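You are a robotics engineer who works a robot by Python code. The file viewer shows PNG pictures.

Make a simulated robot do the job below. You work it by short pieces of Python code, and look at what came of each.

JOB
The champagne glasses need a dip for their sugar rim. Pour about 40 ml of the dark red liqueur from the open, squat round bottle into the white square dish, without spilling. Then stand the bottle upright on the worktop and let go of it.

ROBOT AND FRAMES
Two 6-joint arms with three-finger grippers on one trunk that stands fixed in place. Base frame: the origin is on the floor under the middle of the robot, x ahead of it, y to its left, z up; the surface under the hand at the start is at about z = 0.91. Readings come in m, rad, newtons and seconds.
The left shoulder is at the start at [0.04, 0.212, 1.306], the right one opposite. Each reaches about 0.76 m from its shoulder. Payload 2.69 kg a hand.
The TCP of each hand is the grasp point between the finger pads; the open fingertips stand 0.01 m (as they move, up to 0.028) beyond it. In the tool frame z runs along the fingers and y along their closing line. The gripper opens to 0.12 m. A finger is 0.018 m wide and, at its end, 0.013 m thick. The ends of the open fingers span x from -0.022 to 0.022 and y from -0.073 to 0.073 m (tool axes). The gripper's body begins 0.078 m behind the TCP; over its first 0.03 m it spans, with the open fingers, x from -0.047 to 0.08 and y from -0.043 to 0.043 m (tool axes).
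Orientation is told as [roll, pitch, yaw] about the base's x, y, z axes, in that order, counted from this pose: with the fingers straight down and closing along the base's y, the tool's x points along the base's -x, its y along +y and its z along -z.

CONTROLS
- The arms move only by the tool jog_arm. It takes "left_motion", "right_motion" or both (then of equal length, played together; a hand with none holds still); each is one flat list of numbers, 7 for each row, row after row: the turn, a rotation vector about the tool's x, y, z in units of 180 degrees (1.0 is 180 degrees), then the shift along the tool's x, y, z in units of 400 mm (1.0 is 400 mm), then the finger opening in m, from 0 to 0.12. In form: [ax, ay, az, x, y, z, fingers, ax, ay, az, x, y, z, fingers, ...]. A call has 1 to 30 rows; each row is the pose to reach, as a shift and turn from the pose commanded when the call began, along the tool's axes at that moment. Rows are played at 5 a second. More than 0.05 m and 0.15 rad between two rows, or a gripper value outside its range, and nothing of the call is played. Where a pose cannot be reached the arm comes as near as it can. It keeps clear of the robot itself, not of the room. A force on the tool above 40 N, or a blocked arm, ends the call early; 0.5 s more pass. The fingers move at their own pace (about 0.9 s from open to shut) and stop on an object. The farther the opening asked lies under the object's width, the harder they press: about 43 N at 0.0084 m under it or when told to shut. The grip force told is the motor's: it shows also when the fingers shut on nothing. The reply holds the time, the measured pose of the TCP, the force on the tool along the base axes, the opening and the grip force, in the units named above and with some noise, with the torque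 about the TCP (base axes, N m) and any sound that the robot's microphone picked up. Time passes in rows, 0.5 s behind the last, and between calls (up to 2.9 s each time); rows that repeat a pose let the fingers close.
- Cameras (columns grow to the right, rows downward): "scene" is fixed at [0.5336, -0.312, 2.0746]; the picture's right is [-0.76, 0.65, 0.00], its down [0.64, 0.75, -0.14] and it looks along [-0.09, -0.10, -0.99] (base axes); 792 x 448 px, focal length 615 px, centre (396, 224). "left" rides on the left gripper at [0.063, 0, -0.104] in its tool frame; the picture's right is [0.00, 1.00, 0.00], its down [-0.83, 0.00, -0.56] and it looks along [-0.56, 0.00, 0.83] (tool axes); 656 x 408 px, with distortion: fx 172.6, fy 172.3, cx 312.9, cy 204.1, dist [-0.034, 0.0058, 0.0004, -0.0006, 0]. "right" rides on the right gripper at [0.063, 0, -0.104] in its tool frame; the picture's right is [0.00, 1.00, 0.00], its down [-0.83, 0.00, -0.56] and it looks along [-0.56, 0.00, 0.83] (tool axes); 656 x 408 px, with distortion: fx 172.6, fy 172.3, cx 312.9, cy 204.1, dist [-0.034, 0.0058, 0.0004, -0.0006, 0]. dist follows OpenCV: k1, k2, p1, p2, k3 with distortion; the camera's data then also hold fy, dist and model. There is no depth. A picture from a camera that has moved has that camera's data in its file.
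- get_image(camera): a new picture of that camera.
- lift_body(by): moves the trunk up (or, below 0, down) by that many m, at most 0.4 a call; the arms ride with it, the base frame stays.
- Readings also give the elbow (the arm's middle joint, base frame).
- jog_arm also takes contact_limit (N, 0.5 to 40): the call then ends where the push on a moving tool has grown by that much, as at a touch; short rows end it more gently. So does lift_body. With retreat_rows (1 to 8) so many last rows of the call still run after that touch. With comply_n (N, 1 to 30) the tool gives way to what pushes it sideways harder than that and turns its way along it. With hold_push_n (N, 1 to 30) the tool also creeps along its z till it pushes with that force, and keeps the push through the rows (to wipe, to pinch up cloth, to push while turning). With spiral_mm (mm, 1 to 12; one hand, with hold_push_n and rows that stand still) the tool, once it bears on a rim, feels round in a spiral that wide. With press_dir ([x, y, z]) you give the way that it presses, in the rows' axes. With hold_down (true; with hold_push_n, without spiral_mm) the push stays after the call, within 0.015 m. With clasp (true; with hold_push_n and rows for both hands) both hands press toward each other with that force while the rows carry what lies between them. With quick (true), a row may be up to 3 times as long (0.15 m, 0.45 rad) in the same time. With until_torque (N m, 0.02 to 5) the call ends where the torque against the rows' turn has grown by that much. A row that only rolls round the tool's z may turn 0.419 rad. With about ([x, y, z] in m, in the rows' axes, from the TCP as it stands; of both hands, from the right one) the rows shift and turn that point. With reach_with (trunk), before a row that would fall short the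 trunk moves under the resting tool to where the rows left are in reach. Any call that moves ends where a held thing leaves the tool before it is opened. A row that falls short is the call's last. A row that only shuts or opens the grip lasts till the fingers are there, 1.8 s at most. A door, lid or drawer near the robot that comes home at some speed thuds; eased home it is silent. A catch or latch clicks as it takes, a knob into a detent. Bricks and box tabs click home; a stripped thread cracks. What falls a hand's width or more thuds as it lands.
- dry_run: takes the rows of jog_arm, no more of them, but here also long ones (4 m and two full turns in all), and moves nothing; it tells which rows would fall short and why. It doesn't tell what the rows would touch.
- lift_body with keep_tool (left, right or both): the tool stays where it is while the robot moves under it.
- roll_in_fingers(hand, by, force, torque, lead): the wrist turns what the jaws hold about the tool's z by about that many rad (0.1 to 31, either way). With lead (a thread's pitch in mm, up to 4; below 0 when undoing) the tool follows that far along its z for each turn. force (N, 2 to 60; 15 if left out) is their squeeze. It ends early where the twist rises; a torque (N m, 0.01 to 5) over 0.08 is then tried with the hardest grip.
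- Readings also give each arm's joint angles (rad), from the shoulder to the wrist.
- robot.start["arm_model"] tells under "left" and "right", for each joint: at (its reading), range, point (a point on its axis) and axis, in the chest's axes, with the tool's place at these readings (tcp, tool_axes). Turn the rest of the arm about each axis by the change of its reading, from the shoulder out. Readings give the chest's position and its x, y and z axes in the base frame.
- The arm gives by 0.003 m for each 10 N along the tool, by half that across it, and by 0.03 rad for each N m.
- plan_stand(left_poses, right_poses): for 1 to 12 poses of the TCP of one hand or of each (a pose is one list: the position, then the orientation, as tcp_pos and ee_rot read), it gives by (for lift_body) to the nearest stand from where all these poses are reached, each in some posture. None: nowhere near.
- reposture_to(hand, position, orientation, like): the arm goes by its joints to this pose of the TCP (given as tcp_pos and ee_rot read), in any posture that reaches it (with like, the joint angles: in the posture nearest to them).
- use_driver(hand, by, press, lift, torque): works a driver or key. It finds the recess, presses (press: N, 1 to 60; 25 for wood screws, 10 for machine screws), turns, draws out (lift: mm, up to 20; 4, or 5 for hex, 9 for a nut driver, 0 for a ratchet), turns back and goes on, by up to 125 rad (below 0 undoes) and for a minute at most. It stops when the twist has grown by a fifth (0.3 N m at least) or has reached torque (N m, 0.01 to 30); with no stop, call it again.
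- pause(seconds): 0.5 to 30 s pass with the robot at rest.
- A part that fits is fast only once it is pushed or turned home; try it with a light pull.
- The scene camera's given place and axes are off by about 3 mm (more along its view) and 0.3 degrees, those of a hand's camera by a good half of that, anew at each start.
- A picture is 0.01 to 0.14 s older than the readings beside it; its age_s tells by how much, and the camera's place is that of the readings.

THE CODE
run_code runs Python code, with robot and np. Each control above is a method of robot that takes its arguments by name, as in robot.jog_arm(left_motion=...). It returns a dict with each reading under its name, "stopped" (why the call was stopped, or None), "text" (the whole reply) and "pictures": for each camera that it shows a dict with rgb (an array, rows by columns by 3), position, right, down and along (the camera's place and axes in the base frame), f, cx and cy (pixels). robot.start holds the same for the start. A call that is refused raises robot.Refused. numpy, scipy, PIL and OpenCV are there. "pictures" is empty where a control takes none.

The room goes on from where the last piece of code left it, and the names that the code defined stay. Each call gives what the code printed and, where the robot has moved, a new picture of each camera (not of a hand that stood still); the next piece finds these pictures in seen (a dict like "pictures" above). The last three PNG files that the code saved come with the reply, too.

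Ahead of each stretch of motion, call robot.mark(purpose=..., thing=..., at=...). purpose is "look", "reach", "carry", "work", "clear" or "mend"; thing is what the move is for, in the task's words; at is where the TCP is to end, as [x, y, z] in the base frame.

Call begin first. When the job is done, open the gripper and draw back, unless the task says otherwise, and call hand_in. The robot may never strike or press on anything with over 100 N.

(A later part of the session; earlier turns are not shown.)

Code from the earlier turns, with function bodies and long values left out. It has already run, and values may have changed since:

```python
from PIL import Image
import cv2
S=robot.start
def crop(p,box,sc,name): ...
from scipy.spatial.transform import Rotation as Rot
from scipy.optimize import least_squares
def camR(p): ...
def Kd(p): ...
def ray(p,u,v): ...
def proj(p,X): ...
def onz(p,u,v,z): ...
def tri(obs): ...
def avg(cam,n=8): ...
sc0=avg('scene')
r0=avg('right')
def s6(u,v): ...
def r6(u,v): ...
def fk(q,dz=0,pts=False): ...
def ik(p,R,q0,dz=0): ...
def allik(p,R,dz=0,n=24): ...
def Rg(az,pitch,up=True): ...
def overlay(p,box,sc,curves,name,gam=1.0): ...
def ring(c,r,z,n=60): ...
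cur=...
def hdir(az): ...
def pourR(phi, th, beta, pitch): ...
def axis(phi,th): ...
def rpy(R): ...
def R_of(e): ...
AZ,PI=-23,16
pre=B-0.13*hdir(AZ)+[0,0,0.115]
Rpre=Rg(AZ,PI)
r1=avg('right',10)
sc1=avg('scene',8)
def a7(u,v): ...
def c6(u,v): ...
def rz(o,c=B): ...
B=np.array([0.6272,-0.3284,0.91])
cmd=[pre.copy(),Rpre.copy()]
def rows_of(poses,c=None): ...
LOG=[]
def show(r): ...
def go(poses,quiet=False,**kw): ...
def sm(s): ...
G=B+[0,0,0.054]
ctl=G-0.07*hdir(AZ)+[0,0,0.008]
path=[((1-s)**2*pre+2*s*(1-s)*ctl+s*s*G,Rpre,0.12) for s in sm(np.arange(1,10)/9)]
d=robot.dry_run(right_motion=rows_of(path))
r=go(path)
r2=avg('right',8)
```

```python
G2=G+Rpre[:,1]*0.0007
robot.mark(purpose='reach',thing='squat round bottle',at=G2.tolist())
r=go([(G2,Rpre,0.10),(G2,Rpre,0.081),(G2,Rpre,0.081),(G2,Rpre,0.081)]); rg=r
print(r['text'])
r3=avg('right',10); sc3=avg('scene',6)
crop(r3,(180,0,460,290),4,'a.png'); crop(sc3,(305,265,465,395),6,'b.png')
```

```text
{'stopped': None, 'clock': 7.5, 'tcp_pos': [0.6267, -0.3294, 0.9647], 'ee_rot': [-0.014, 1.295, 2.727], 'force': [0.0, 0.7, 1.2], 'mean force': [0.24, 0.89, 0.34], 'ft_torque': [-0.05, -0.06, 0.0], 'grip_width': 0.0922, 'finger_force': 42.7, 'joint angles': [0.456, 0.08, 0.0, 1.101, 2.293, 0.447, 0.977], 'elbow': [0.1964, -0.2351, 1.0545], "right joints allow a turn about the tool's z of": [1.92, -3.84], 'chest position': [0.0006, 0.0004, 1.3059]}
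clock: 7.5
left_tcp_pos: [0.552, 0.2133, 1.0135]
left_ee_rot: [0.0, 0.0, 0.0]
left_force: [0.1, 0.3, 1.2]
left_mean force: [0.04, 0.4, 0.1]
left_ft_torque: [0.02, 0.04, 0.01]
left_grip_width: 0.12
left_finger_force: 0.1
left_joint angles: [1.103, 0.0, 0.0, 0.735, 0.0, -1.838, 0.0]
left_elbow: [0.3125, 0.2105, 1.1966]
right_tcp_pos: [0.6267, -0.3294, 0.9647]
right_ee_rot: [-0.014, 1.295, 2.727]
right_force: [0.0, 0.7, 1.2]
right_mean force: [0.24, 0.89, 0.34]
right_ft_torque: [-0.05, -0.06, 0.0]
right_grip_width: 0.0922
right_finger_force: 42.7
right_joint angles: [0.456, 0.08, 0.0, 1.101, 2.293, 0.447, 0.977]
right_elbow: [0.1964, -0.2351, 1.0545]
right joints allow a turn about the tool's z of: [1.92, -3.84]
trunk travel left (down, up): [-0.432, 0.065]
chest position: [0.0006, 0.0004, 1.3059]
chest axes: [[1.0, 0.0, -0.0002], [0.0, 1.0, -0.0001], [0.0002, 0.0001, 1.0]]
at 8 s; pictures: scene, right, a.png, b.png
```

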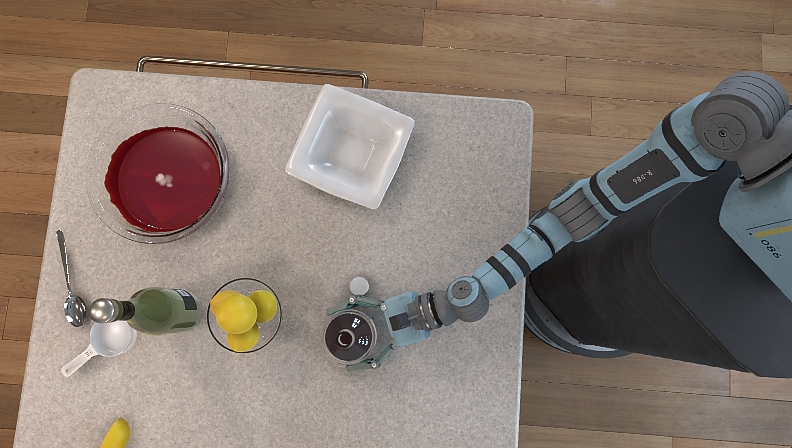

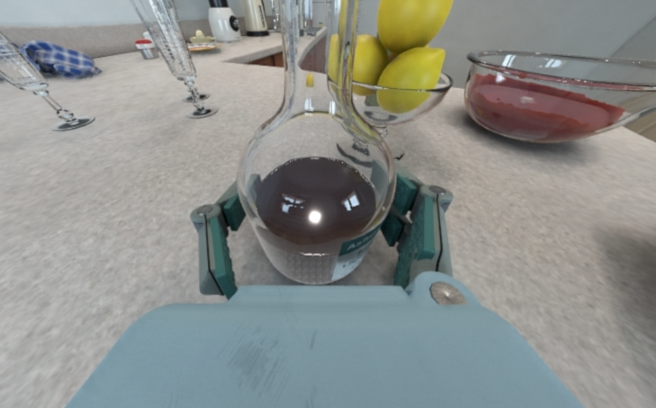

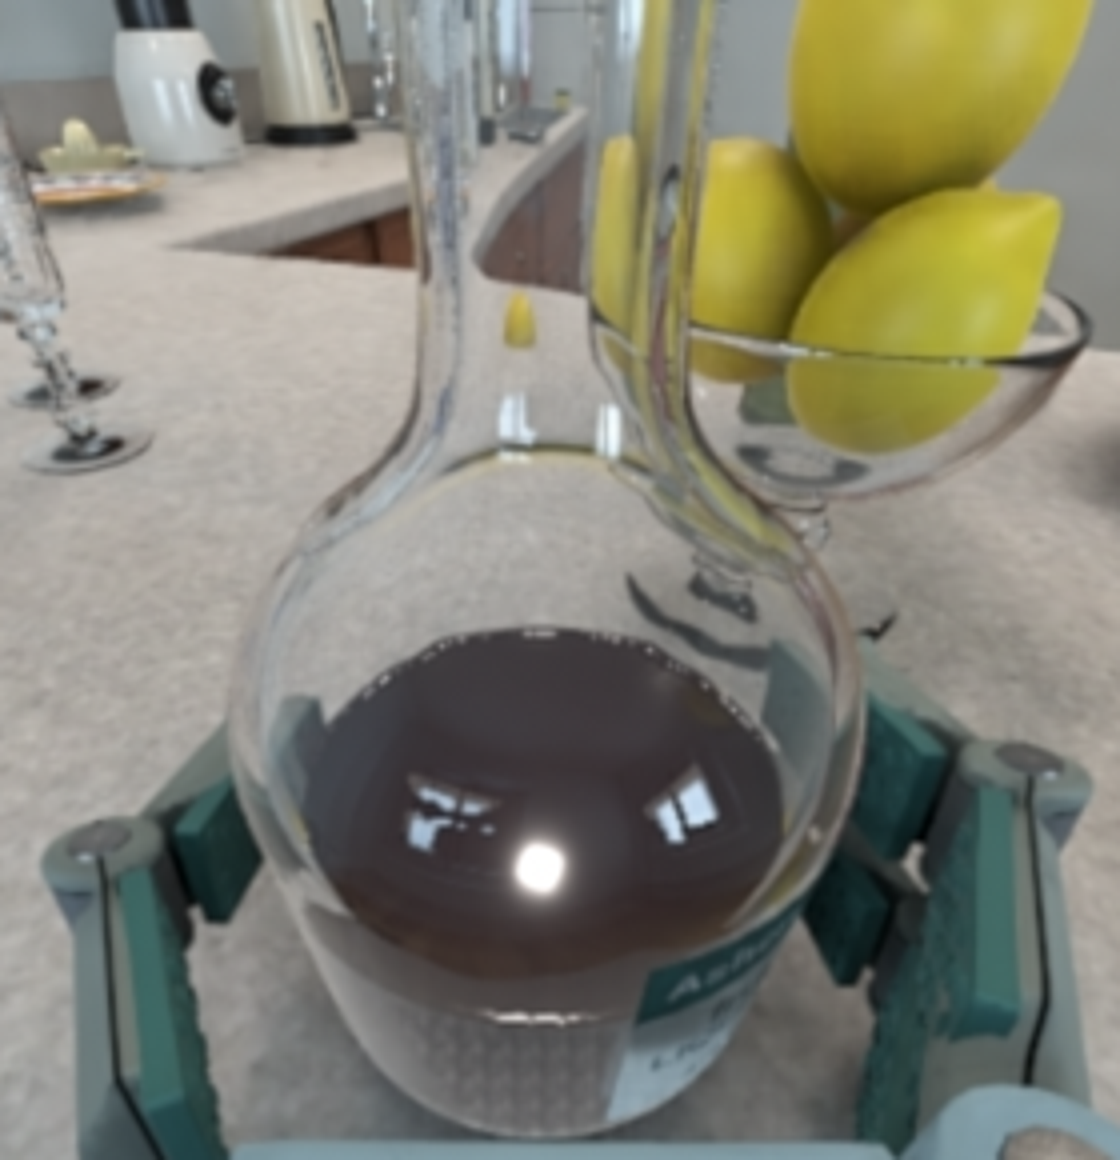

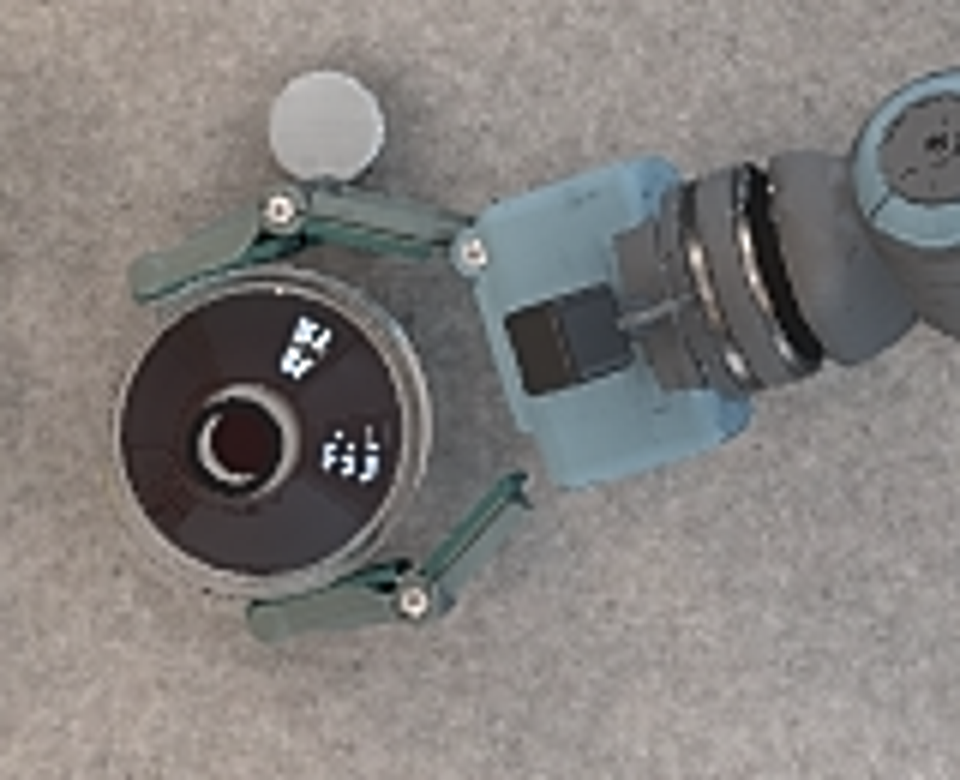

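```python
def a4(p,u,v): return (p,180+u/4-.5,v/4-.5)
sil3=[(398,10),(405,120),(413,250),(415,350),(410,415),(385,455),(325,495),(285,545),(250,620),(230,700),(229,760),(245,820),(275,880),(305,950),(340,1025),
      (726,10),(712,130),(697,250),(690,350),(694,410),(720,455),(770,490),(820,550),(848,620),(864,700),(860,770),(838,835),(805,905),(775,965),(738,1035)]
sil1=[(230,120),(408,120),(232,250),(402,250),(228,370),(402,370),(165,440),(460,440),(105,500),(520,500),(80,590),(552,590),(85,690),(545,690),(98,820),(524,820)]
from PIL import ImageDraw
def plot_env(extra=[]):
    im=Image.new('RGB',(600,1100),'white');dr=ImageDraw.Draw(im)
    f=lambda r,z:(50+r*6000,1050-z*6000)
    for z in np.arange(0,.171,.01): dr.line([f(0,z),f(.08,z)],fill=(220,220,220));dr.text(f(-.007,z),'%.2f'%z,fill=0)
    for x in np.arange(0,.081,.01): dr.line([f(x,0),f(x,.17)],fill=(220,220,220))
    for obs,c in [([a4(r3,*s) for s in sil3[:15]],'red'),([a4(r3,*s) for s in sil3[15:]],'orange'),([a7(*s) for s in sil1],'blue')]:
        for p,u,v in obs:
            X=p['position']+np.linspace(0.03,0.35,300)[:,None]*ray(p,u,v)-B
            dr.line([f(a,b) for a,b in zip(np.hypot(X[:,0],X[:,1]),X[:,2])],fill=c)
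    for rr,zz in extra: dr.line([f(a,b) for a,b in zip(rr,zz)],fill='green',width=2)
    im.save('a.png')
plot_env()
print(r3['position'],camR(r3),r2['position'],camR(r2))
```

```text
[ 0.5519 -0.2959  1.0536] [[-0.3901 -0.9208  0.0005]
 [-0.7006  0.2965 -0.649 ]
 [ 0.5974 -0.2535 -0.7608]] [ 0.552  -0.2948  1.053 ] [[-0.3919 -0.92    0.0112]
 [-0.7053  0.2927 -0.6457]
 [ 0.5907 -0.261  -0.7636]]
at 8 s; pictures: a.png
```

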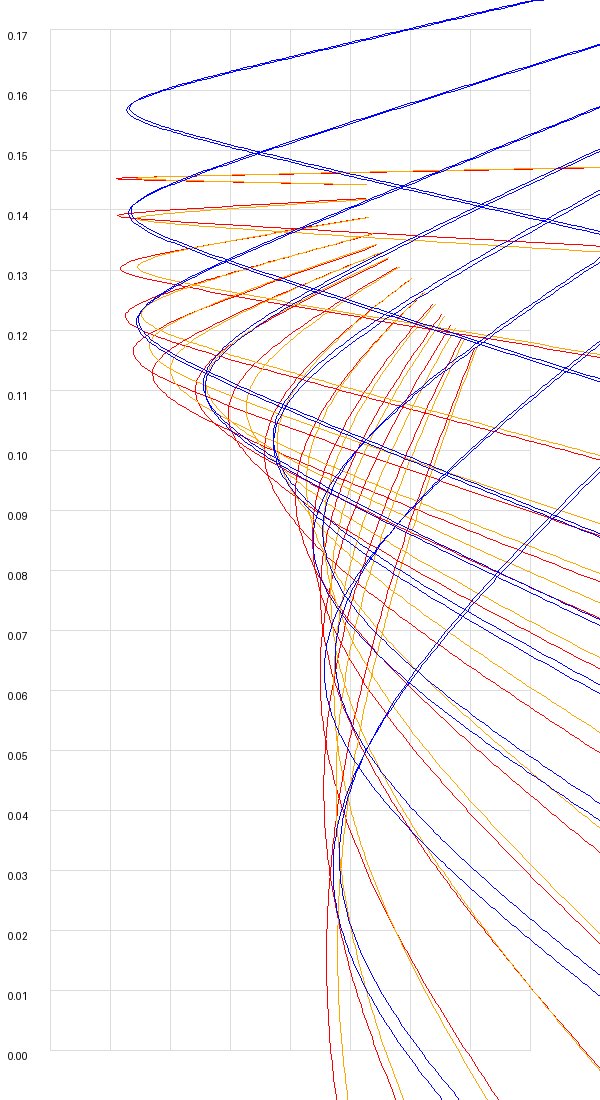

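```python
def prof(z,P):
    Rb,rn,z0,z1=P; s=np.clip((z-z0)/(z1-z0),0,1); return rn+(Rb-rn)*(1+np.cos(np.pi*s))/2
def sil_res(obs,c,Rb_,P):
    out=[]
    for p,u,v in obs:
        X=(p['position']+np.linspace(0.03,0.35,1200)[:,None]*ray(p,u,v)-c)@Rb_
        z=X[:,2];sl=(prof(z+1e-4,P)-prof(z-1e-4,P))/2e-4
        d=(np.hypot(X[:,0],X[:,1])-prof(z,P))/np.sqrt(1+sl**2); out.append(d[z>0].min())
    return np.array(out)
o3=[a4(r3,*s) for s in sil3];o1=[a7(*s) for s in sil1]
def f(x):
    P=x[:4]
    return np.r_[sil_res(o3,B+[x[4],x[5],0],Rot.from_rotvec([x[8],x[9],0]).as_matrix(),P),0.5*sil_res(o1,B+[x[6],x[7],0],np.eye(3),P),0.15*x[4:8],0.03*x[8:10],0.5*(P[0]-0.047)]*1000
s=least_squares(f,[0.047,0.0135,0.072,0.126,0,0,0,0,0,0],x_scale=0.001);print(s.x,s.fun.round(2))
PR=s.x[:4];c3=B+[s.x[4],s.x[5],0];Rb3=Rot.from_rotvec([s.x[8],s.x[9],0]).as_matrix()
# bottle pose in the camera frame
cC=camR(r3)@(c3-r3['position']);RC=camR(r3)@Rb3
TH=0.003;ZB=0.006;HT=0.1607
def fo(X): return np.maximum(np.hypot(X[...,0],X[...,1])-prof(X[...,2],PR),-X[...,2])
def fi(X): return np.maximum(np.hypot(X[...,0],X[...,1])-prof(X[...,2],PR)+TH,ZB-X[...,2])
def hit(F,o,d,sign,L,n=500):
    t=np.linspace(1e-5,L,n);v=sign*F(o[:,None]+t[None,:,None]*d[:,None]);m=v<0;ok=m.any(1);i=np.maximum(m.argmax(1),1);k=np.arange(len(o))
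    tt=t[i-1]+(t[i]-t[i-1])*v[k,i-1]/(v[k,i-1]-v[k,i]+1e-15);X=o+tt[:,None]*d
    N=np.stack([F(X+e*1e-5)-F(X-e*1e-5) for e in np.eye(3)],1);N/=np.linalg.norm(N,axis=1)[:,None]+1e-15
    X[~ok]=np.nan;return X,N*sign
def refr(d,N,eta):
    c=-(d*N).sum(1);k=1-eta**2*(1-c*c)
    with np.errstate(invalid='ignore'): return eta*d+(eta*c-np.sqrt(k))[:,None]*N
def trace(o,d,n=1.5):
    X,N=hit(fo,o,d,1,0.3 if np.linalg.norm(o[0])<0.5 else 1.25,1500);d=refr(d,N,1/n)
    X1,N=hit(fi,X,d,1,0.03);d=refr(d,N,n)
    X2,N=hit(fi,X1+d*1e-4,d,-1,0.16);return X1,X2
def camrays(uv):
    K,dd=Kd(r3);x=cv2.undistortPointsIter(np.array(uv,float)[:,None],K,dd,None,None,(3,100,1e-10))[:,0]
    d=np.c_[x,np.ones(len(x))];return d/np.linalg.norm(d,axis=1)[:,None]
def wall(uv,n=1.5,pose=None):
    c_,R_=pose or (cC,RC)
    d=camrays(uv)@R_;o=np.tile(-c_@R_,(len(d),1));return trace(o,d,n)
from scipy.ndimage import map_coordinates,gaussian_filter1d
def edge_radial(p,c,angs,r0_,r1_):
    g=p['rgb'][...,1].astype(float);out=[]
    for a in np.radians(angs):
        t=np.arange(r0_,r1_,0.1);u=c[0]+t*np.sin(a);v=c[1]-t*np.cos(a);I=map_coordinates(g,[v,u],order=1)
        thr=(np.median(I[:30])+np.median(I[-30:]))/2;i=np.argmax(I>thr);out.append((u[i],v[i]))
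    return np.array(out)
uv3=edge_radial(r3,(316,210),np.arange(-50,51,10),42,64)
for TH in (0.0025,0.003,0.004):
  for n in (1.0001,1.5):
    print(TH,n,(wall(uv3,n)[1][:,2]*1000).round(1),(wall([(255.3,200),(375.3,200)],n)[1][:,2]*1000).round(1))
TH=0.003
```

```text
[ 0.047   0.0135  0.0774  0.1254 -0.0003 -0.0011  0.0025 -0.0016  0.0136  0.0225] [-0.23  0.03  0.41  0.57 -1.17 -1.24  1.06  0.76 -0.79 -1.12 -0.37  0.46  0.15  0.45  0.43 -0.1   0.07  0.18  0.33 -0.88 -0.8   1.29  1.45 -0.23 -1.18 -0.91
 -0.18  0.16  0.32  0.27  0.01 -0.26  0.17 -0.13  0.24 -0.01  0.47  0.34  0.5   0.47 -0.7  -0.22 -0.07  0.35  0.67  0.71 -0.05 -0.17  0.37 -0.25  0.41  0.68
 -0.  ]
0.0025 1.0001 [54.3 56.9 58.3 58.4 58.3 56.1 58.1 57.1 55.7 54.8 54.3] [48.6 48.9]
0.0025 1.5 [54.4 57.  58.4 58.5 58.4 56.1 58.2 57.2 55.8 54.9 54.4] [52.9 51.7]
0.003 1.0001 [54.8 57.3 58.6 58.7 58.6 56.4 58.4 57.4 56.1 55.2 54.7] [49.7 49.8]
0.003 1.5 [54.9 57.4 58.8 58.8 58.7 56.4 58.5 57.5 56.1 55.3 54.9] [55.6 53.6]
0.004 1.0001 [55.7 58.1 59.4 59.4 59.3 57.  59.  58.1 56.8 56.  55.7] [51.9 51.8]
0.004 1.5 [55.9 58.3 59.6 59.5 59.4 57.  59.1 58.2 56.9 56.1 55.8] [62.3 58.3]
at 8 s; pictures: none, as the robot has not moved
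```

```python
from scipy.interpolate import PchipInterpolator,CubicSpline
KZ=np.array([0.07,0.08,0.09,0.098,0.105,0.112,0.118,0.125])
ZG=np.linspace(-0.01,0.2,2101)
def mkprof(k):
    return PchipInterpolator(np.r_[-0.01,0.05,0.06,KZ,0.14,0.2],np.r_[[0.047]*3,k[:8],k[8],k[8]])(ZG)
def prof(z,P): return np.interp(z,ZG,P)
k0=np.array([0.0465,0.0445,0.0395,0.033,0.026,0.019,0.0152,0.0138,0.0132])
def f(x):
    P=mkprof(x[:9]);y=x[9:]
    return np.r_[sil_res(o3,B+[y[0],y[1],0],Rot.from_rotvec([y[4],y[5],0]).as_matrix(),P),0.5*sil_res(o1,B+[y[2],y[3],0],np.eye(3),P),0.15*y[:4],0.06*y[4:6],0.1*(x[:9]-k0)]*1000
s=least_squares(f,np.r_[k0,np.zeros(6)],x_scale=0.001);print(s.x,s.fun.round(2))
PR=gaussian_filter1d(mkprof(s.x[:9]),12);y=s.x[9:];c3=B+[y[0],y[1],0];Rb3=Rot.from_rotvec([y[4],y[5],0]).as_matrix()
cC=camR(r3)@(c3-r3['position']);RC=camR(r3)@Rb3
for TH in (0.0025,0.003,0.004):
    print(TH,(wall(uv3)[1][:,2]*1000).round(1),(wall([(255.3,200),(375.3,200)])[1][:,2]*1000).round(1))
    # scene camera: edge of the dark disc
    pts=[(315+u/12-.5,300+v/12-.5) for u,v in [(130,450),(688,450),(408,168),(408,733)]]
    d=np.array([ray(sc0,*q) for q in pts]);o=np.tile(sc0['position']-np.array([0.6292,-0.329,0.91]),(4,1));o=o+d*0.95
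    print('   scene',(trace(o,d)[1][:,2]*1000).round(1))
    pts=[a7(*q)[1:] for q in [(310,575),(200,598),(420,598),(125,655),(497,660)]]
    d=np.array([ray(r1,*q) for q in pts]);o=np.tile(r1['position']-B-[y[2],y[3],0],(5,1));print('   r1',(trace(o,d)[1][:,2]*1000).round(1))
TH=0.003
zz=np.arange(ZB+0.0001,HT,0.0002)
def vol(th,h):
    # volume (ml) under the level at height h over the base centre, tilt th
    t=np.radians(th);ri=prof(zz,PR)-TH;a=np.clip((h-zz*np.cos(t))/max(np.sin(t),1e-6)/ri,-1,1)
    return (ri**2*(np.pi/2+np.arcsin(a)+a*np.sqrt(1-a*a))).sum()*0.0002*1e6
def hlip(th): t=np.radians(th);return HT*np.cos(t)-(prof(HT,PR)-TH)*np.sin(t)
print('V0',vol(0,0.057))
for th in range(68,91,2): print(th,round(vol(th,hlip(th))))
```

```text
[ 0.0467  0.0455  0.0409  0.0359  0.0276  0.0162  0.0152  0.0137  0.0131 -0.0001 -0.0013  0.0003 -0.0007  0.0049  0.0043] [-0.27 -0.    0.12  0.03  0.03 -0.47 -0.08 -0.52 -0.27 -0.14  0.34  0.32 -0.4   0.1   0.41 -0.06  0.12 -0.02 -0.15 -0.06  0.17  0.39  0.15  0.02 -0.13 -0.15
 -0.36 -0.35 -0.01  0.24  0.13 -0.12  0.3   0.01  0.23 -0.05  0.11  0.06  0.67  0.53 -0.17  0.36 -0.33  0.13  0.38  0.44 -0.01 -0.19  0.04 -0.1   0.29  0.26
  0.02  0.1   0.14  0.29  0.16 -0.28 -0.   -0.01 -0.01]
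0.0025 [52.7 55.5 56.8 55.8 55.1 53.  54.7 54.7 54.2 53.2 52.4] [51.  50.3]
   scene [67.4  6.   6.  55.7]
   r1 [55.  54.3 54.2 54.5 53.5]
0.003 [53.  55.7 57.  55.9 54.9 52.9 54.5 54.6 54.3 53.3 52.7] [52.8 51.6]
   scene [73.8  6.   6.  59.9]
   r1 [54.7 54.4 54.2 55.7 54.5]
0.004 [53.7 55.9 57.3 56.  54.8 52.8 54.4 54.8 54.5 53.5 53.3] [57.  54.6]
   scene [ nan 55.8  7.  64.4]
   r1 [54.  54.8 54.4 58.7 56.9]
V0 310.1882916414779
68 520
70 501
72 476
74 448
76 417
78 386
80 354
82 322
84 289
86 257
88 225
90 194
at 8 s; pictures: none, as the robot has not moved
```

```python
PHI,BETA=-153,16
GW=0.081
mouth_t=Rpre.T@(c3+[0,0,HT]-G2); base_t=Rpre.T@(c3-G2)
print(mouth_t,base_t)
bot=np.vstack([ring([0,0],prof(z,PR),z,24) for z in np.linspace(0,HT,30)])@Rpre+base_t
fing=np.array([[x,sg*y,z] for x in(-.025,0,.025) for sg in(1,-1) for y,z in[(.061,.022),(.064,0),(.073,-.03),(.06,-.055),(.047,-.08)]])
body=np.array([[x,y,z] for x in(-.055,0,.05) for y in(-.048,.048) for z in(-.08,-.11,-.14,-.18,-.22)]+[[.085,y,z] for y in(-.02,.02) for z in(-.09,-.13)])
ALL=np.vstack([bot,fing,body])
Dc=np.array([0.4025,-0.596,0]);Rd=np.array([hdir(26.5),hdir(116.5)])
def clear(p,R):
    X=ALL@R.T+p;l=np.abs((X-Dc)@Rd.T)-0.096
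    d=np.sqrt((np.maximum(l,0)**2).sum(1)+np.maximum(X[:,2]-0.965,0)**2)
    return round(d.min(),4),round(X[:,2].min()-0.91,4)
M=Dc-hdir(PHI)*0.018
def ppose(th):
    R=pourR(PHI,th,BETA,PI); m=M.copy(); m[2]=1.043+0.095*np.cos(np.radians(th))
    return m-R@mouth_t,R,GW
for th in (60,70,76,82,86,90): print(th,ppose(th)[0],clear(*ppose(th)[:2]))
TH0=77
pe=ppose(TH0)[0]
def carry(s,start=G2,az0=AZ,th1=TH0,pe=pe):
    a=sm((s-0.08)/0.8);p=start+(pe-start)*a
    p[2]=start[2]+(1.062-start[2])*sm(s/0.36)+(pe[2]-1.062)*sm((s-0.6)/0.4)
    phi=(az0-90+BETA)+(PHI-(az0-90+BETA))*sm((s-0.1)/0.85)
    return p,pourR(phi,th1*sm((s-0.3)/0.7),BETA,PI),GW
path=[carry(s) for s in np.arange(1,31)/30]
q=np.array(rg['right_joint angles']);Rp=Rpre
for p,R,g in path:
    q,e=ik(p,R,q);print(p.round(3),clear(p,R),q.round(2),round(e,4),round(Rot.from_matrix(Rp.T@R).magnitude(),3));Rp=R
print(robot.dry_run(right_motion=rows_of(path))['text'])
```

```text
[ 0.1027  0.0005 -0.029 ] [-0.0518  0.0005  0.0153]
60 [ 0.501  -0.5455  1.0377] (np.float64(0.01), np.float64(0.0584))
70 [ 0.5079 -0.542   1.0396] (np.float64(0.0134), np.float64(0.0605))
76 [ 0.5108 -0.5405  1.0407] (np.float64(0.0157), np.float64(0.0628))
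82 [ 0.5126 -0.5396  1.042 ] (np.float64(0.0138), np.float64(0.0658))
86 [ 0.5133 -0.5393  1.0428] (np.float64(0.0142), np.float64(0.0678))
90 [ 0.5135 -0.5392  1.0436] (np.float64(0.0145), np.float64(0.0672))
[ 0.627 -0.329  0.966] (np.float64(0.147), np.float64(0.0024)) [0.45 0.08 0.   1.11 2.31 0.45 0.95] 0.0 0.0
[ 0.627 -0.329  0.973] (np.float64(0.147), np.float64(0.0088)) [0.45 0.08 0.   1.14 2.36 0.47 0.91] 0.0 0.0
[ 0.627 -0.329  0.982] (np.float64(0.1466), np.float64(0.0185)) [0.45 0.09 0.   1.19 2.42 0.5  0.84] 0.0 0.0
[ 0.625 -0.332  0.994] (np.float64(0.1448), np.float64(0.0304)) [0.44 0.09 0.   1.25 2.48 0.55 0.78] 0.0 0.004
[ 0.623 -0.336  1.008] (np.float64(0.1423), np.float64(0.0436)) [0.44 0.1  0.   1.3  2.52 0.6  0.73] 0.0 0.013
[ 0.62  -0.342  1.021] (np.float64(0.1396), np.float64(0.0571)) [0.44 0.11 0.   1.36 2.55 0.66 0.7 ] 0.0 0.02
[ 0.616 -0.349  1.034] (np.float64(0.1368), np.float64(0.0701)) [0.44 0.12 0.   1.41 2.57 0.71 0.69] 0.0 0.027
[ 0.611 -0.358  1.046] (np.float64(0.1337), np.float64(0.0817)) [0.44 0.13 0.   1.46 2.57 0.77 0.68] 0.0 0.033
[ 0.605 -0.368  1.055] (np.float64(0.13), np.float64(0.0907)) [0.45 0.14 0.   1.49 2.56 0.82 0.69] 0.0 0.039
[ 0.599 -0.379  1.06 ] (np.float64(0.1245), np.float64(0.0961)) [0.45 0.15 0.   1.51 2.55 0.87 0.72] 0.0 0.045
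[ 0.593 -0.391  1.062] (np.float64(0.1163), np.float64(0.0964)) [0.45 0.17 0.   1.52 2.54 0.91 0.77] 0.0 0.054
[ 0.586 -0.403  1.062] (np.float64(0.1067), np.float64(0.0946)) [0.45 0.19 0.   1.53 2.53 0.95 0.83] 0.0 0.065
[ 0.579 -0.416  1.062] (np.float64(0.0971), np.float64(0.0924)) [0.44 0.21 0.   1.54 2.54 0.99 0.9 ] 0.0 0.076
[ 0.572 -0.429  1.062] (np.float64(0.0877), np.float64(0.09)) [0.44 0.24 0.   1.54 2.56 1.03 0.98] 0.0 0.085
[ 0.565 -0.443  1.062] (np.float64(0.0788), np.float64(0.0875)) [0.44 0.27 0.   1.55 2.58 1.06 1.07] 0.0 0.093
[ 0.558 -0.456  1.062] (np.float64(0.0706), np.float64(0.0851)) [0.44 0.3  0.   1.56 2.6  1.1  1.17] 0.0 0.1
[ 0.551 -0.468  1.062] (np.float64(0.0633), np.float64(0.0831)) [0.43 0.34 0.   1.57 2.63 1.12 1.27] 0.0 0.105
[ 0.544 -0.481  1.062] (np.float64(0.057), np.float64(0.0815)) [0.43 0.37 0.   1.57 2.66 1.14 1.39] 0.0 0.108
[ 0.537 -0.492  1.062] (np.float64(0.0512), np.float64(0.0802)) [0.42 0.41 0.   1.57 2.68 1.16 1.5 ] 0.0 0.11
[ 0.531 -0.503  1.06 ] (np.float64(0.0457), np.float64(0.0787)) [0.4  0.44 0.   1.57 2.71 1.16 1.62] 0.0 0.109
[ 0.526 -0.513  1.059] (np.float64(0.0405), np.float64(0.0773)) [0.39 0.47 0.   1.57 2.72 1.16 1.75] 0.0 0.107
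[ 0.521 -0.522  1.057] (np.float64(0.0358), np.float64(0.0761)) [0.37 0.49 0.   1.57 2.73 1.15 1.87] 0.0 0.103
[ 0.517 -0.529  1.054] (np.float64(0.0317), np.float64(0.0751)) [0.36 0.51 0.   1.56 2.74 1.13 1.98] 0.0 0.097
[ 0.514 -0.534  1.051] (np.float64(0.0277), np.float64(0.0721)) [0.34 0.53 0.   1.56 2.73 1.12 2.09] 0.0 0.09
[ 0.512 -0.538  1.049] (np.float64(0.0238), np.float64(0.0695)) [0.33 0.53 0.   1.55 2.72 1.1  2.19] 0.0 0.08
[ 0.511 -0.54   1.046] (np.float64(0.0212), np.float64(0.0673)) [0.32 0.53 0.   1.54 2.71 1.08 2.28] 0.0 0.069
[ 0.511 -0.54   1.044] (np.float64(0.0204), np.float64(0.0656)) [0.31 0.53 0.   1.53 2.69 1.06 2.35] 0.0 0.056
[ 0.511 -0.54   1.043] (np.float64(0.018), np.float64(0.0643)) [0.31 0.53 0.   1.53 2.68 1.05 2.4 ] 0.0 0.041
[ 0.511 -0.54   1.041] (np.float64(0.016), np.float64(0.0635)) [0.3  0.53 0.   1.53 2.68 1.03 2.43] 0.0 0.025
[ 0.511 -0.54   1.041] (np.float64(0.0153), np.float64(0.0632)) [0.3  0.53 0.   1.53 2.68 1.03 2.44] 0.0 0.009
every row is in reach
at 8 s; pictures: scene
```

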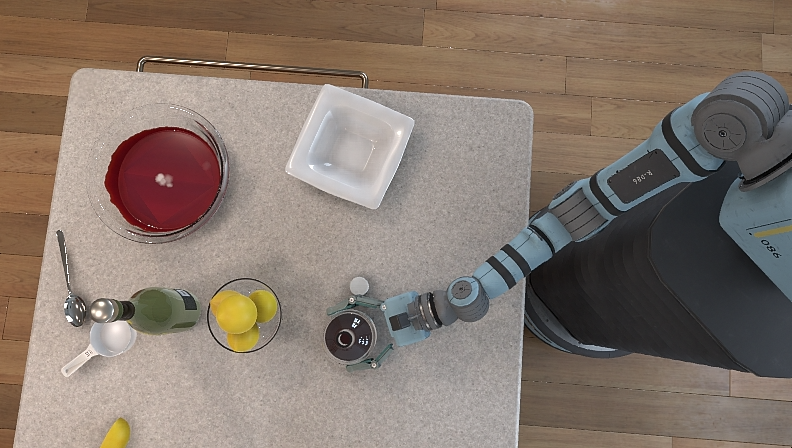

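```python
TH0=76
pe=ppose(TH0)[0]
path=[carry(s,th1=TH0,pe=pe) for s in np.arange(1,31)/30]
robot.mark(purpose='carry',thing='squat round bottle',at=pe.tolist())
r=go(path)
w0=robot.pause(seconds=3);show(w0)
r4=avg('right',8);sc4=avg('scene',6)
crop(r4,(180,0,460,290),4,'a.png'); crop(sc4,(250,70,450,270),5,'b.png')
```

```text
{'stopped': None, 'clock': 14.5, 'tcp_pos': [0.5101, -0.5404, 1.0397], 'ee_rot': [-1.238, 0.159, 0.742], 'force': [0.6, -0.3, -5.7], 'ft_torque': [0.0, 0.01, -0.01], 'grip_width': 0.0922, 'finger_force': 42.7, 'joint angles': [0.295, 0.531, 0.0, 1.541, 2.677, 1.042, 2.421], 'elbow': [0.1398, -0.3601, 1.0716], "right joints allow a turn about the tool's z of": [0.524, -5.411], 'chest position': [0.0012, -0.0009, 1.3052]}
{'stopped': None, 'clock': 17.5, 'tcp_pos': [0.5109, -0.54, 1.041], 'ee_rot': [-1.238, 0.159, 0.742], 'force': [0.2, 0.7, -6.0], 'mean force': [0.06, 0.14, -6.07], 'ft_torque': [0.02, 0.03, 0.01], 'grip_width': 0.0922, 'finger_force': 43.5, 'joint angles': [0.298, 0.529, 0.0, 1.539, 2.677, 1.044, 2.419], 'elbow': [0.1401, -0.3595, 1.0706], 'chest position': [0.0014, -0.0009, 1.3052]}
at 18 s; pictures: scene, right, a.png, b.png
```

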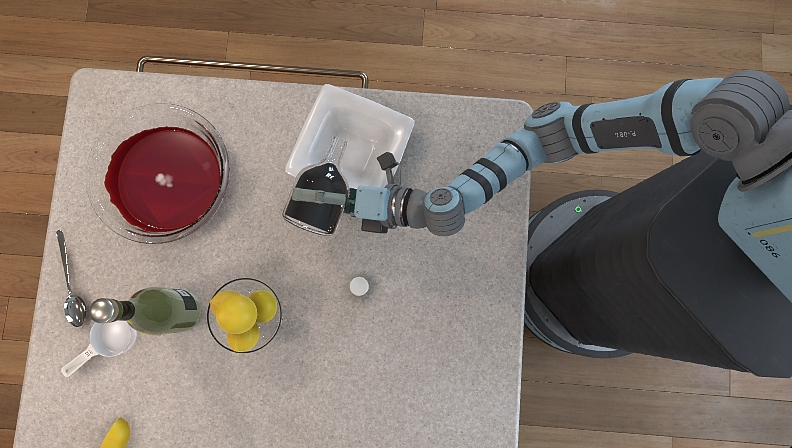

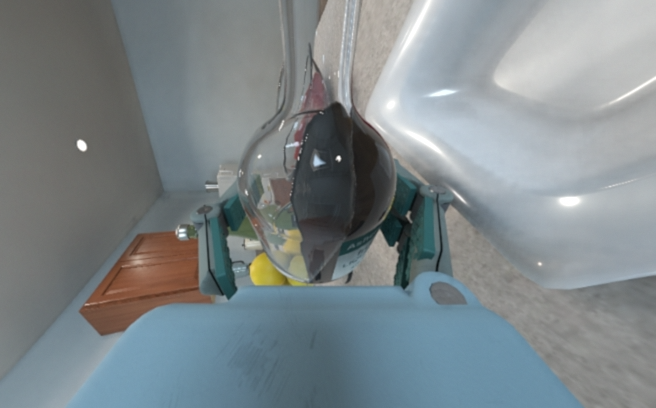

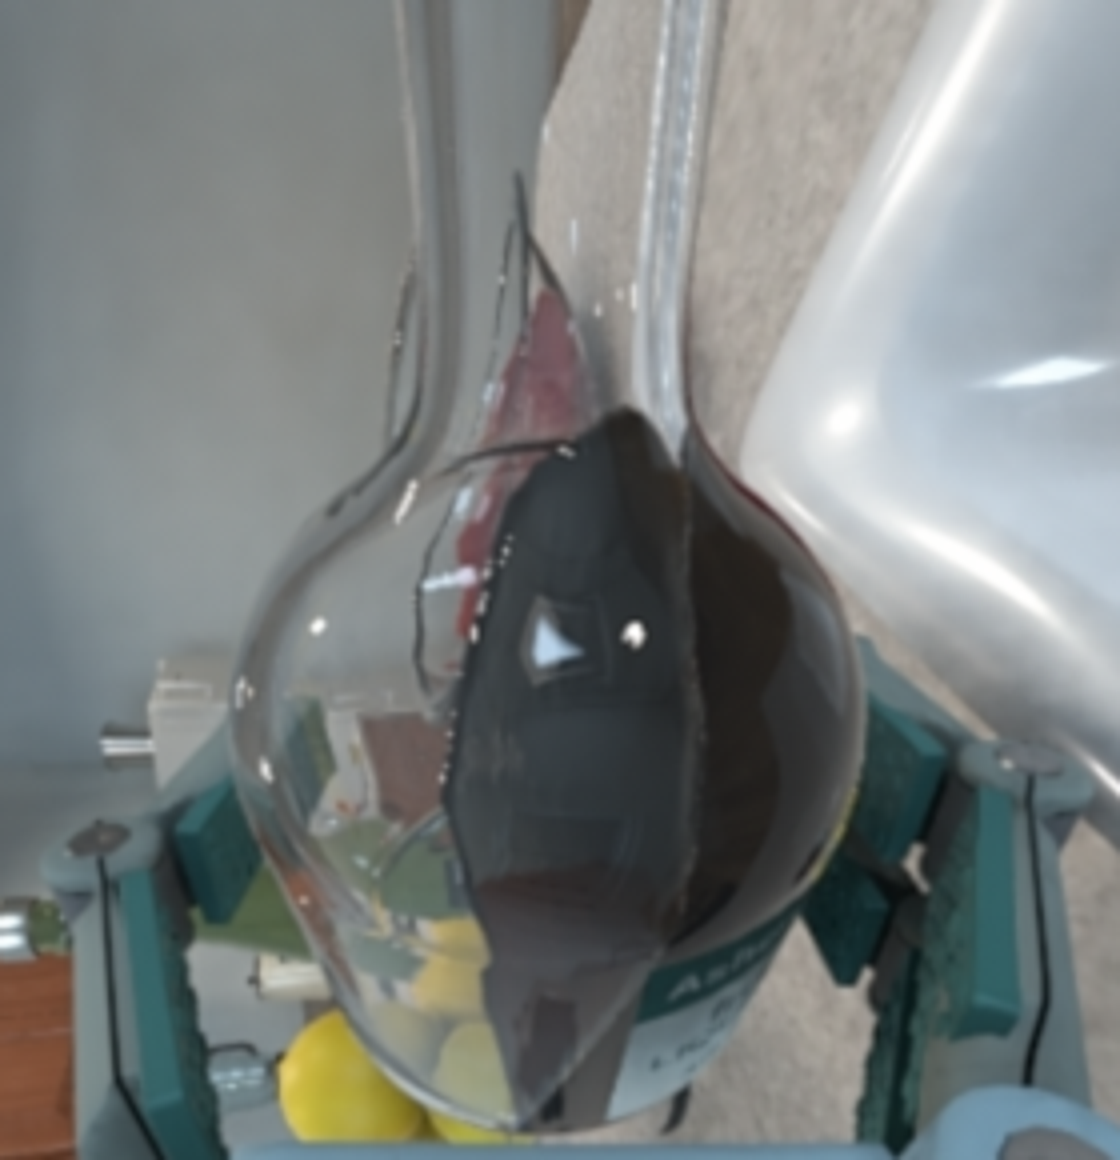

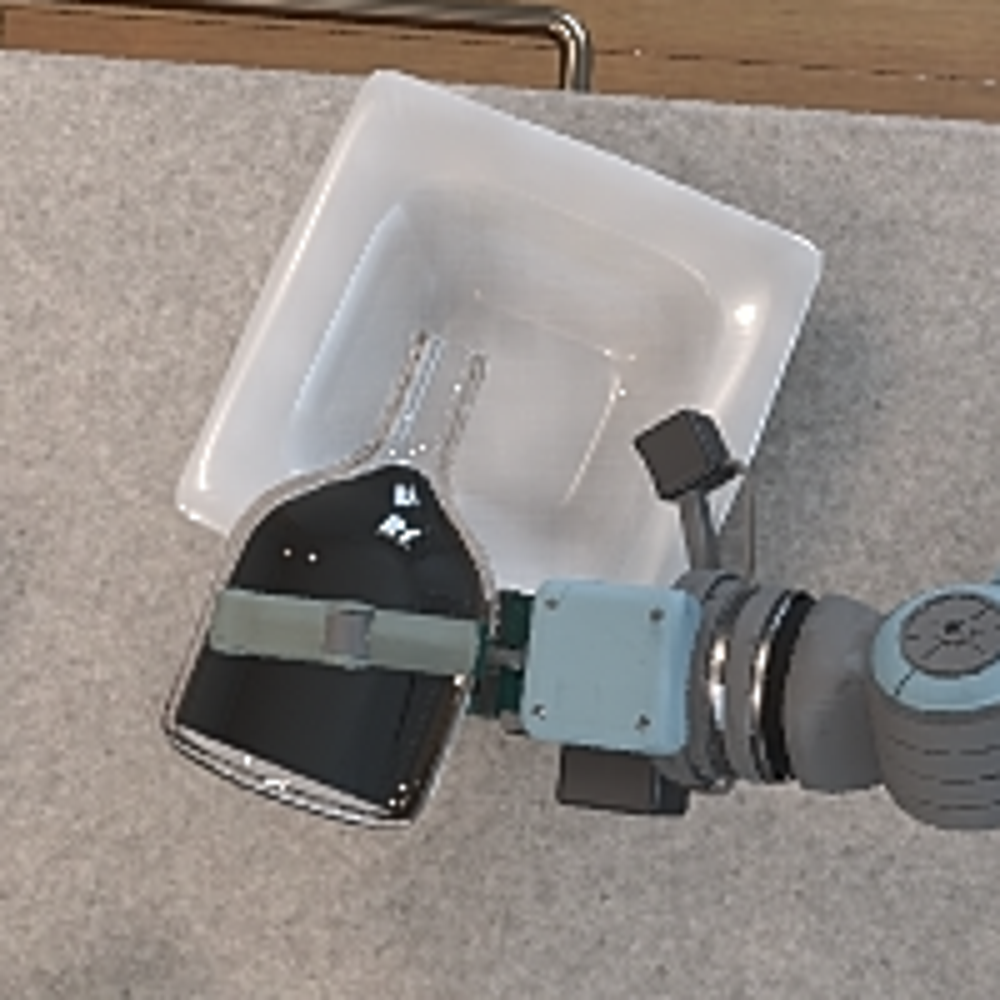

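```python
print('mouth by scene',onz(sc4,250+452/5-.5,70+342/5-.5,1.066),'planned',M)
def up_b(p): return RC.T@camR(p)@np.array([0,0,1.])
def up_r(r): return Rb3.T@R_of(rg['right_ee_rot'])@R_of(r['right_ee_rot']).T@np.array([0,0,1.])
g4=up_b(r4);print(g4,np.degrees(np.arccos(g4[2])),up_r(w0))
far=[(590,428),(545,458),(510,500),(490,560),(473,630),(459,700),(447,760),(444,800),(458,870),(484,940),(497,1030),(512,1100)]
near=[(645,420),(672,465),(688,520),(692,600),(697,700),(700,760),(693,850),(683,910),(640,985),(580,1060)]
uvf=[a4(r4,*q)[1:] for q in far];uvn=[a4(r4,*q)[1:] for q in near]
for TH in (0.0025,0.003,0.004):
    Xf=wall(uvf)[1];Xn=wall(uvn)[0]
    print(TH,(Xf@g4*1000).round(1),(Xn@g4*1000).round(1))
TH=0.003
print(Xf.round(4),Xn.round(4))
th4=np.degrees(np.arccos(g4[2]))
for h in (0.017,0.018,0.019,0.02): print(h,vol(th4,h))
```

```text
mouth by scene [ 0.4197 -0.5906  1.066 ] planned [ 0.4185 -0.5878  0.    ]
[0.117  0.9638 0.2395] 76.1456158870645 [0.1169 0.9638 0.2396]
0.0025 [12.6 14.4 19.5 16.4 16.6 16.9 17.6 16.6 16.4 15.  16.  16.4] [23.2 18.4 16.2 18.  18.5 17.9 17.3 16.9 18.  19.2]
0.003 [12.8 14.8 20.6 16.6 16.8 17.2 17.9 16.9 16.7 15.2 15.9 16.2] [23.1 18.3 16.1 17.8 18.4 17.7 17.1 16.7 17.8 19. ]
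0.004 [13.7 15.5 22.4 17.  17.2 17.7 18.6 17.5 17.4 15.6 15.7 16. ] [22.9 18.2 15.9 17.6 18.  17.4 16.7 16.2 17.3 18.5]
[[ 0.0162 -0.0142  0.1062]
 [ 0.029  -0.0119  0.0986]
 [ 0.0268 -0.0054  0.1022]
 [ 0.0416 -0.0063  0.0761]
 [ 0.043  -0.0014  0.0566]
 [ 0.0428  0.0038  0.0375]
 [ 0.0421  0.0088  0.0215]
 [ 0.0418  0.01    0.0121]
 [ 0.0214  0.0139  0.006 ]
 [ 0.0008  0.0146  0.006 ]
 [-0.0155  0.0167  0.006 ]
 [-0.0296  0.0187  0.006 ]] [[-0.0104 -0.0042  0.1175]
 [-0.0095 -0.0079  0.1123]
 [-0.0159 -0.0084  0.108 ]
 [-0.0243 -0.0047  0.1041]
 [-0.0318 -0.0018  0.098 ]
 [-0.0351 -0.0009  0.0933]
 [-0.0396  0.001   0.085 ]
 [-0.0417  0.0025  0.0783]
 [-0.0423  0.0066  0.0665]
 [-0.0411  0.0126  0.047 ]]
0.017 311.8430113762598
0.018 320.534479220989
0.019 329.25353606913507
0.02 337.9977454748001
at 18 s; pictures: none, as the robot has not moved
```

```python
from scipy.ndimage import grey_opening
VS=np.arange(140,272,1.0);US=np.arange(280,325,1.0)
LUT=np.array([wall([(u,v) for u in US])[1] for v in VS])
def level(p,hg,win=0.004,g=None,name=None):
    g=up_b(p) if g is None else g
    I=p['rgb'].astype(float);I=0.7*I[...,0]+0.3*I[...,1];Io=grey_opening(I,size=(4,1))
    H=LUT@g;out=[]
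    for i,v in enumerate(VS):
        ok=np.isfinite(H[i])
        if ok.sum()<10: continue
        uu=np.arange(282,323,0.05);h=np.interp(uu,US[ok],H[i][ok]);z=np.interp(uu,US[ok],LUT[i,ok,2])
        row=CubicSpline(np.arange(270,335),gaussian_filter1d(Io[int(v)],0.5)[270:335]);gr=row(uu,1)
        m=abs(h-hg)<win
        if m.sum()<5: continue
        j=np.argmin(np.where(m,gr,1e9))
        if gr[j]<-4: out.append((uu[j],v,h[j],z[j]))
    out=np.array(out);th=np.degrees(np.arccos(g[2]))
    side=out[(out[:,3]>0.015)&(out[:,3]<0.075)];base=out[(out[:,3]<0.007)]
    hs,hb=np.median(side[:,2]),np.median(base[:,2])
    if name:
        box=(260,90,380,290);im=np.array(Image.fromarray(p['rgb']).crop(box).resize((720,1200),Image.BICUBIC))
        for u,v,_,_ in out: cv2.circle(im,(int((u+.5-260)*6),int((v+.5-90)*6)),1,(0,255,0),-1)
        Image.fromarray(im).save(name)
    return dict(th=th,hs=hs,hb=hb,Vs=vol(th,hs),Vb=vol(th,hb),ms=np.median(abs(side[:,2]-hs))*1e3,mb=np.median(abs(base[:,2]-hb))*1e3)
def pl(L): print({k:round(float(v),4 if k[0]=='h' else 2) for k,v in L.items()})
pl(level(r4,0.0167,name='a.png'))
for i in range(4): pl(level(robot.get_image(camera='right')['pictures']['right'],0.0167))
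```

```text
{'th': 76.15, 'hs': 0.0176, 'hb': 0.0164, 'Vs': 316.71, 'Vb': 306.86, 'ms': 0.72, 'mb': 1.08}
{'th': 76.15, 'hs': 0.0176, 'hb': 0.0164, 'Vs': 316.66, 'Vb': 306.89, 'ms': 0.74, 'mb': 1.09}
{'th': 76.15, 'hs': 0.0175, 'hb': 0.0164, 'Vs': 316.61, 'Vb': 306.86, 'ms': 0.62, 'mb': 1.11}
{'th': 76.15, 'hs': 0.0176, 'hb': 0.0164, 'Vs': 317.02, 'Vb': 306.93, 'ms': 0.68, 'mb': 1.1}
{'th': 76.15, 'hs': 0.0176, 'hb': 0.0165, 'Vs': 316.87, 'Vb': 307.08, 'ms': 0.69, 'mb': 1.1}
at 18 s; pictures: a.png
```

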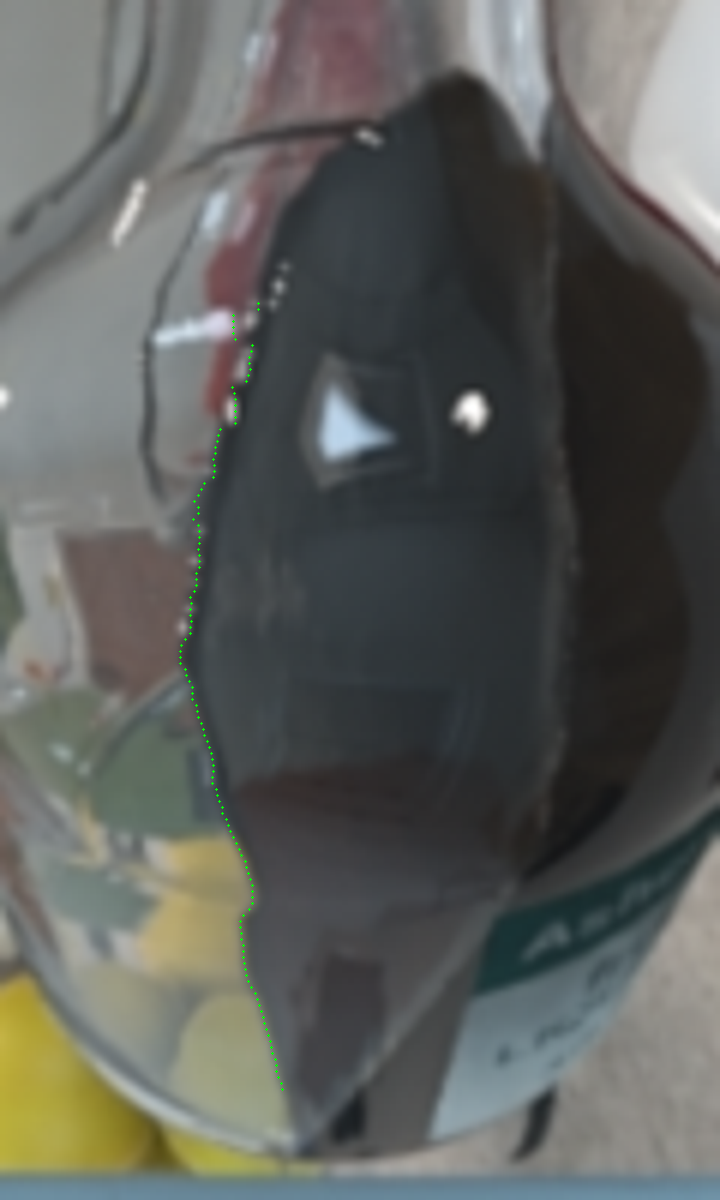

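```python
cur_th=76.
def tilt(th,n,quiet=True):
    global cur_th
    r=go([ppose(cur_th+(th-cur_th)*s) for s in sm(np.arange(1,n+1)/n)],quiet=quiet);cur_th=th;return r
from scipy.optimize import brentq
def hV(th,V): return brentq(lambda h:vol(th,h)-V,-0.04,0.1)
robot.mark(purpose='work',thing='pour the liqueur into the white square dish',at=ppose(85.5)[0].tolist())
r=tilt(81.5,7,False)
r5=avg('right',4);sc5=avg('scene',3)
L5=level(r5,hV(81.6,310));pl(L5)
crop(r5,(180,0,460,290),4,'a.png'); crop(sc5,(250,70,450,270),5,'b.png')
```

```text
{'stopped': None, 'clock': 19.2, 'tcp_pos': [0.5114, -0.5396, 1.0418], 'ee_rot': [-1.261, 0.065, 0.742], 'force': [-0.1, -0.5, -6.7], 'ft_torque': [0.06, 0.03, 0.02], 'grip_width': 0.0922, 'finger_force': 42.7, 'joint angles': [0.278, 0.541, 0.0, 1.545, 2.677, 1.0, 2.527], 'elbow': [0.1337, -0.3653, 1.0702], "right joints allow a turn about the tool's z of": [0.349, -5.411], 'chest position': [0.0014, -0.0008, 1.3052]}
{'th': 81.64, 'hs': 0.0123, 'hb': 0.0109, 'Vs': 317.08, 'Vb': 304.98, 'ms': 0.34, 'mb': 0.91}
at 19 s; pictures: scene, right, a.png, b.png
```

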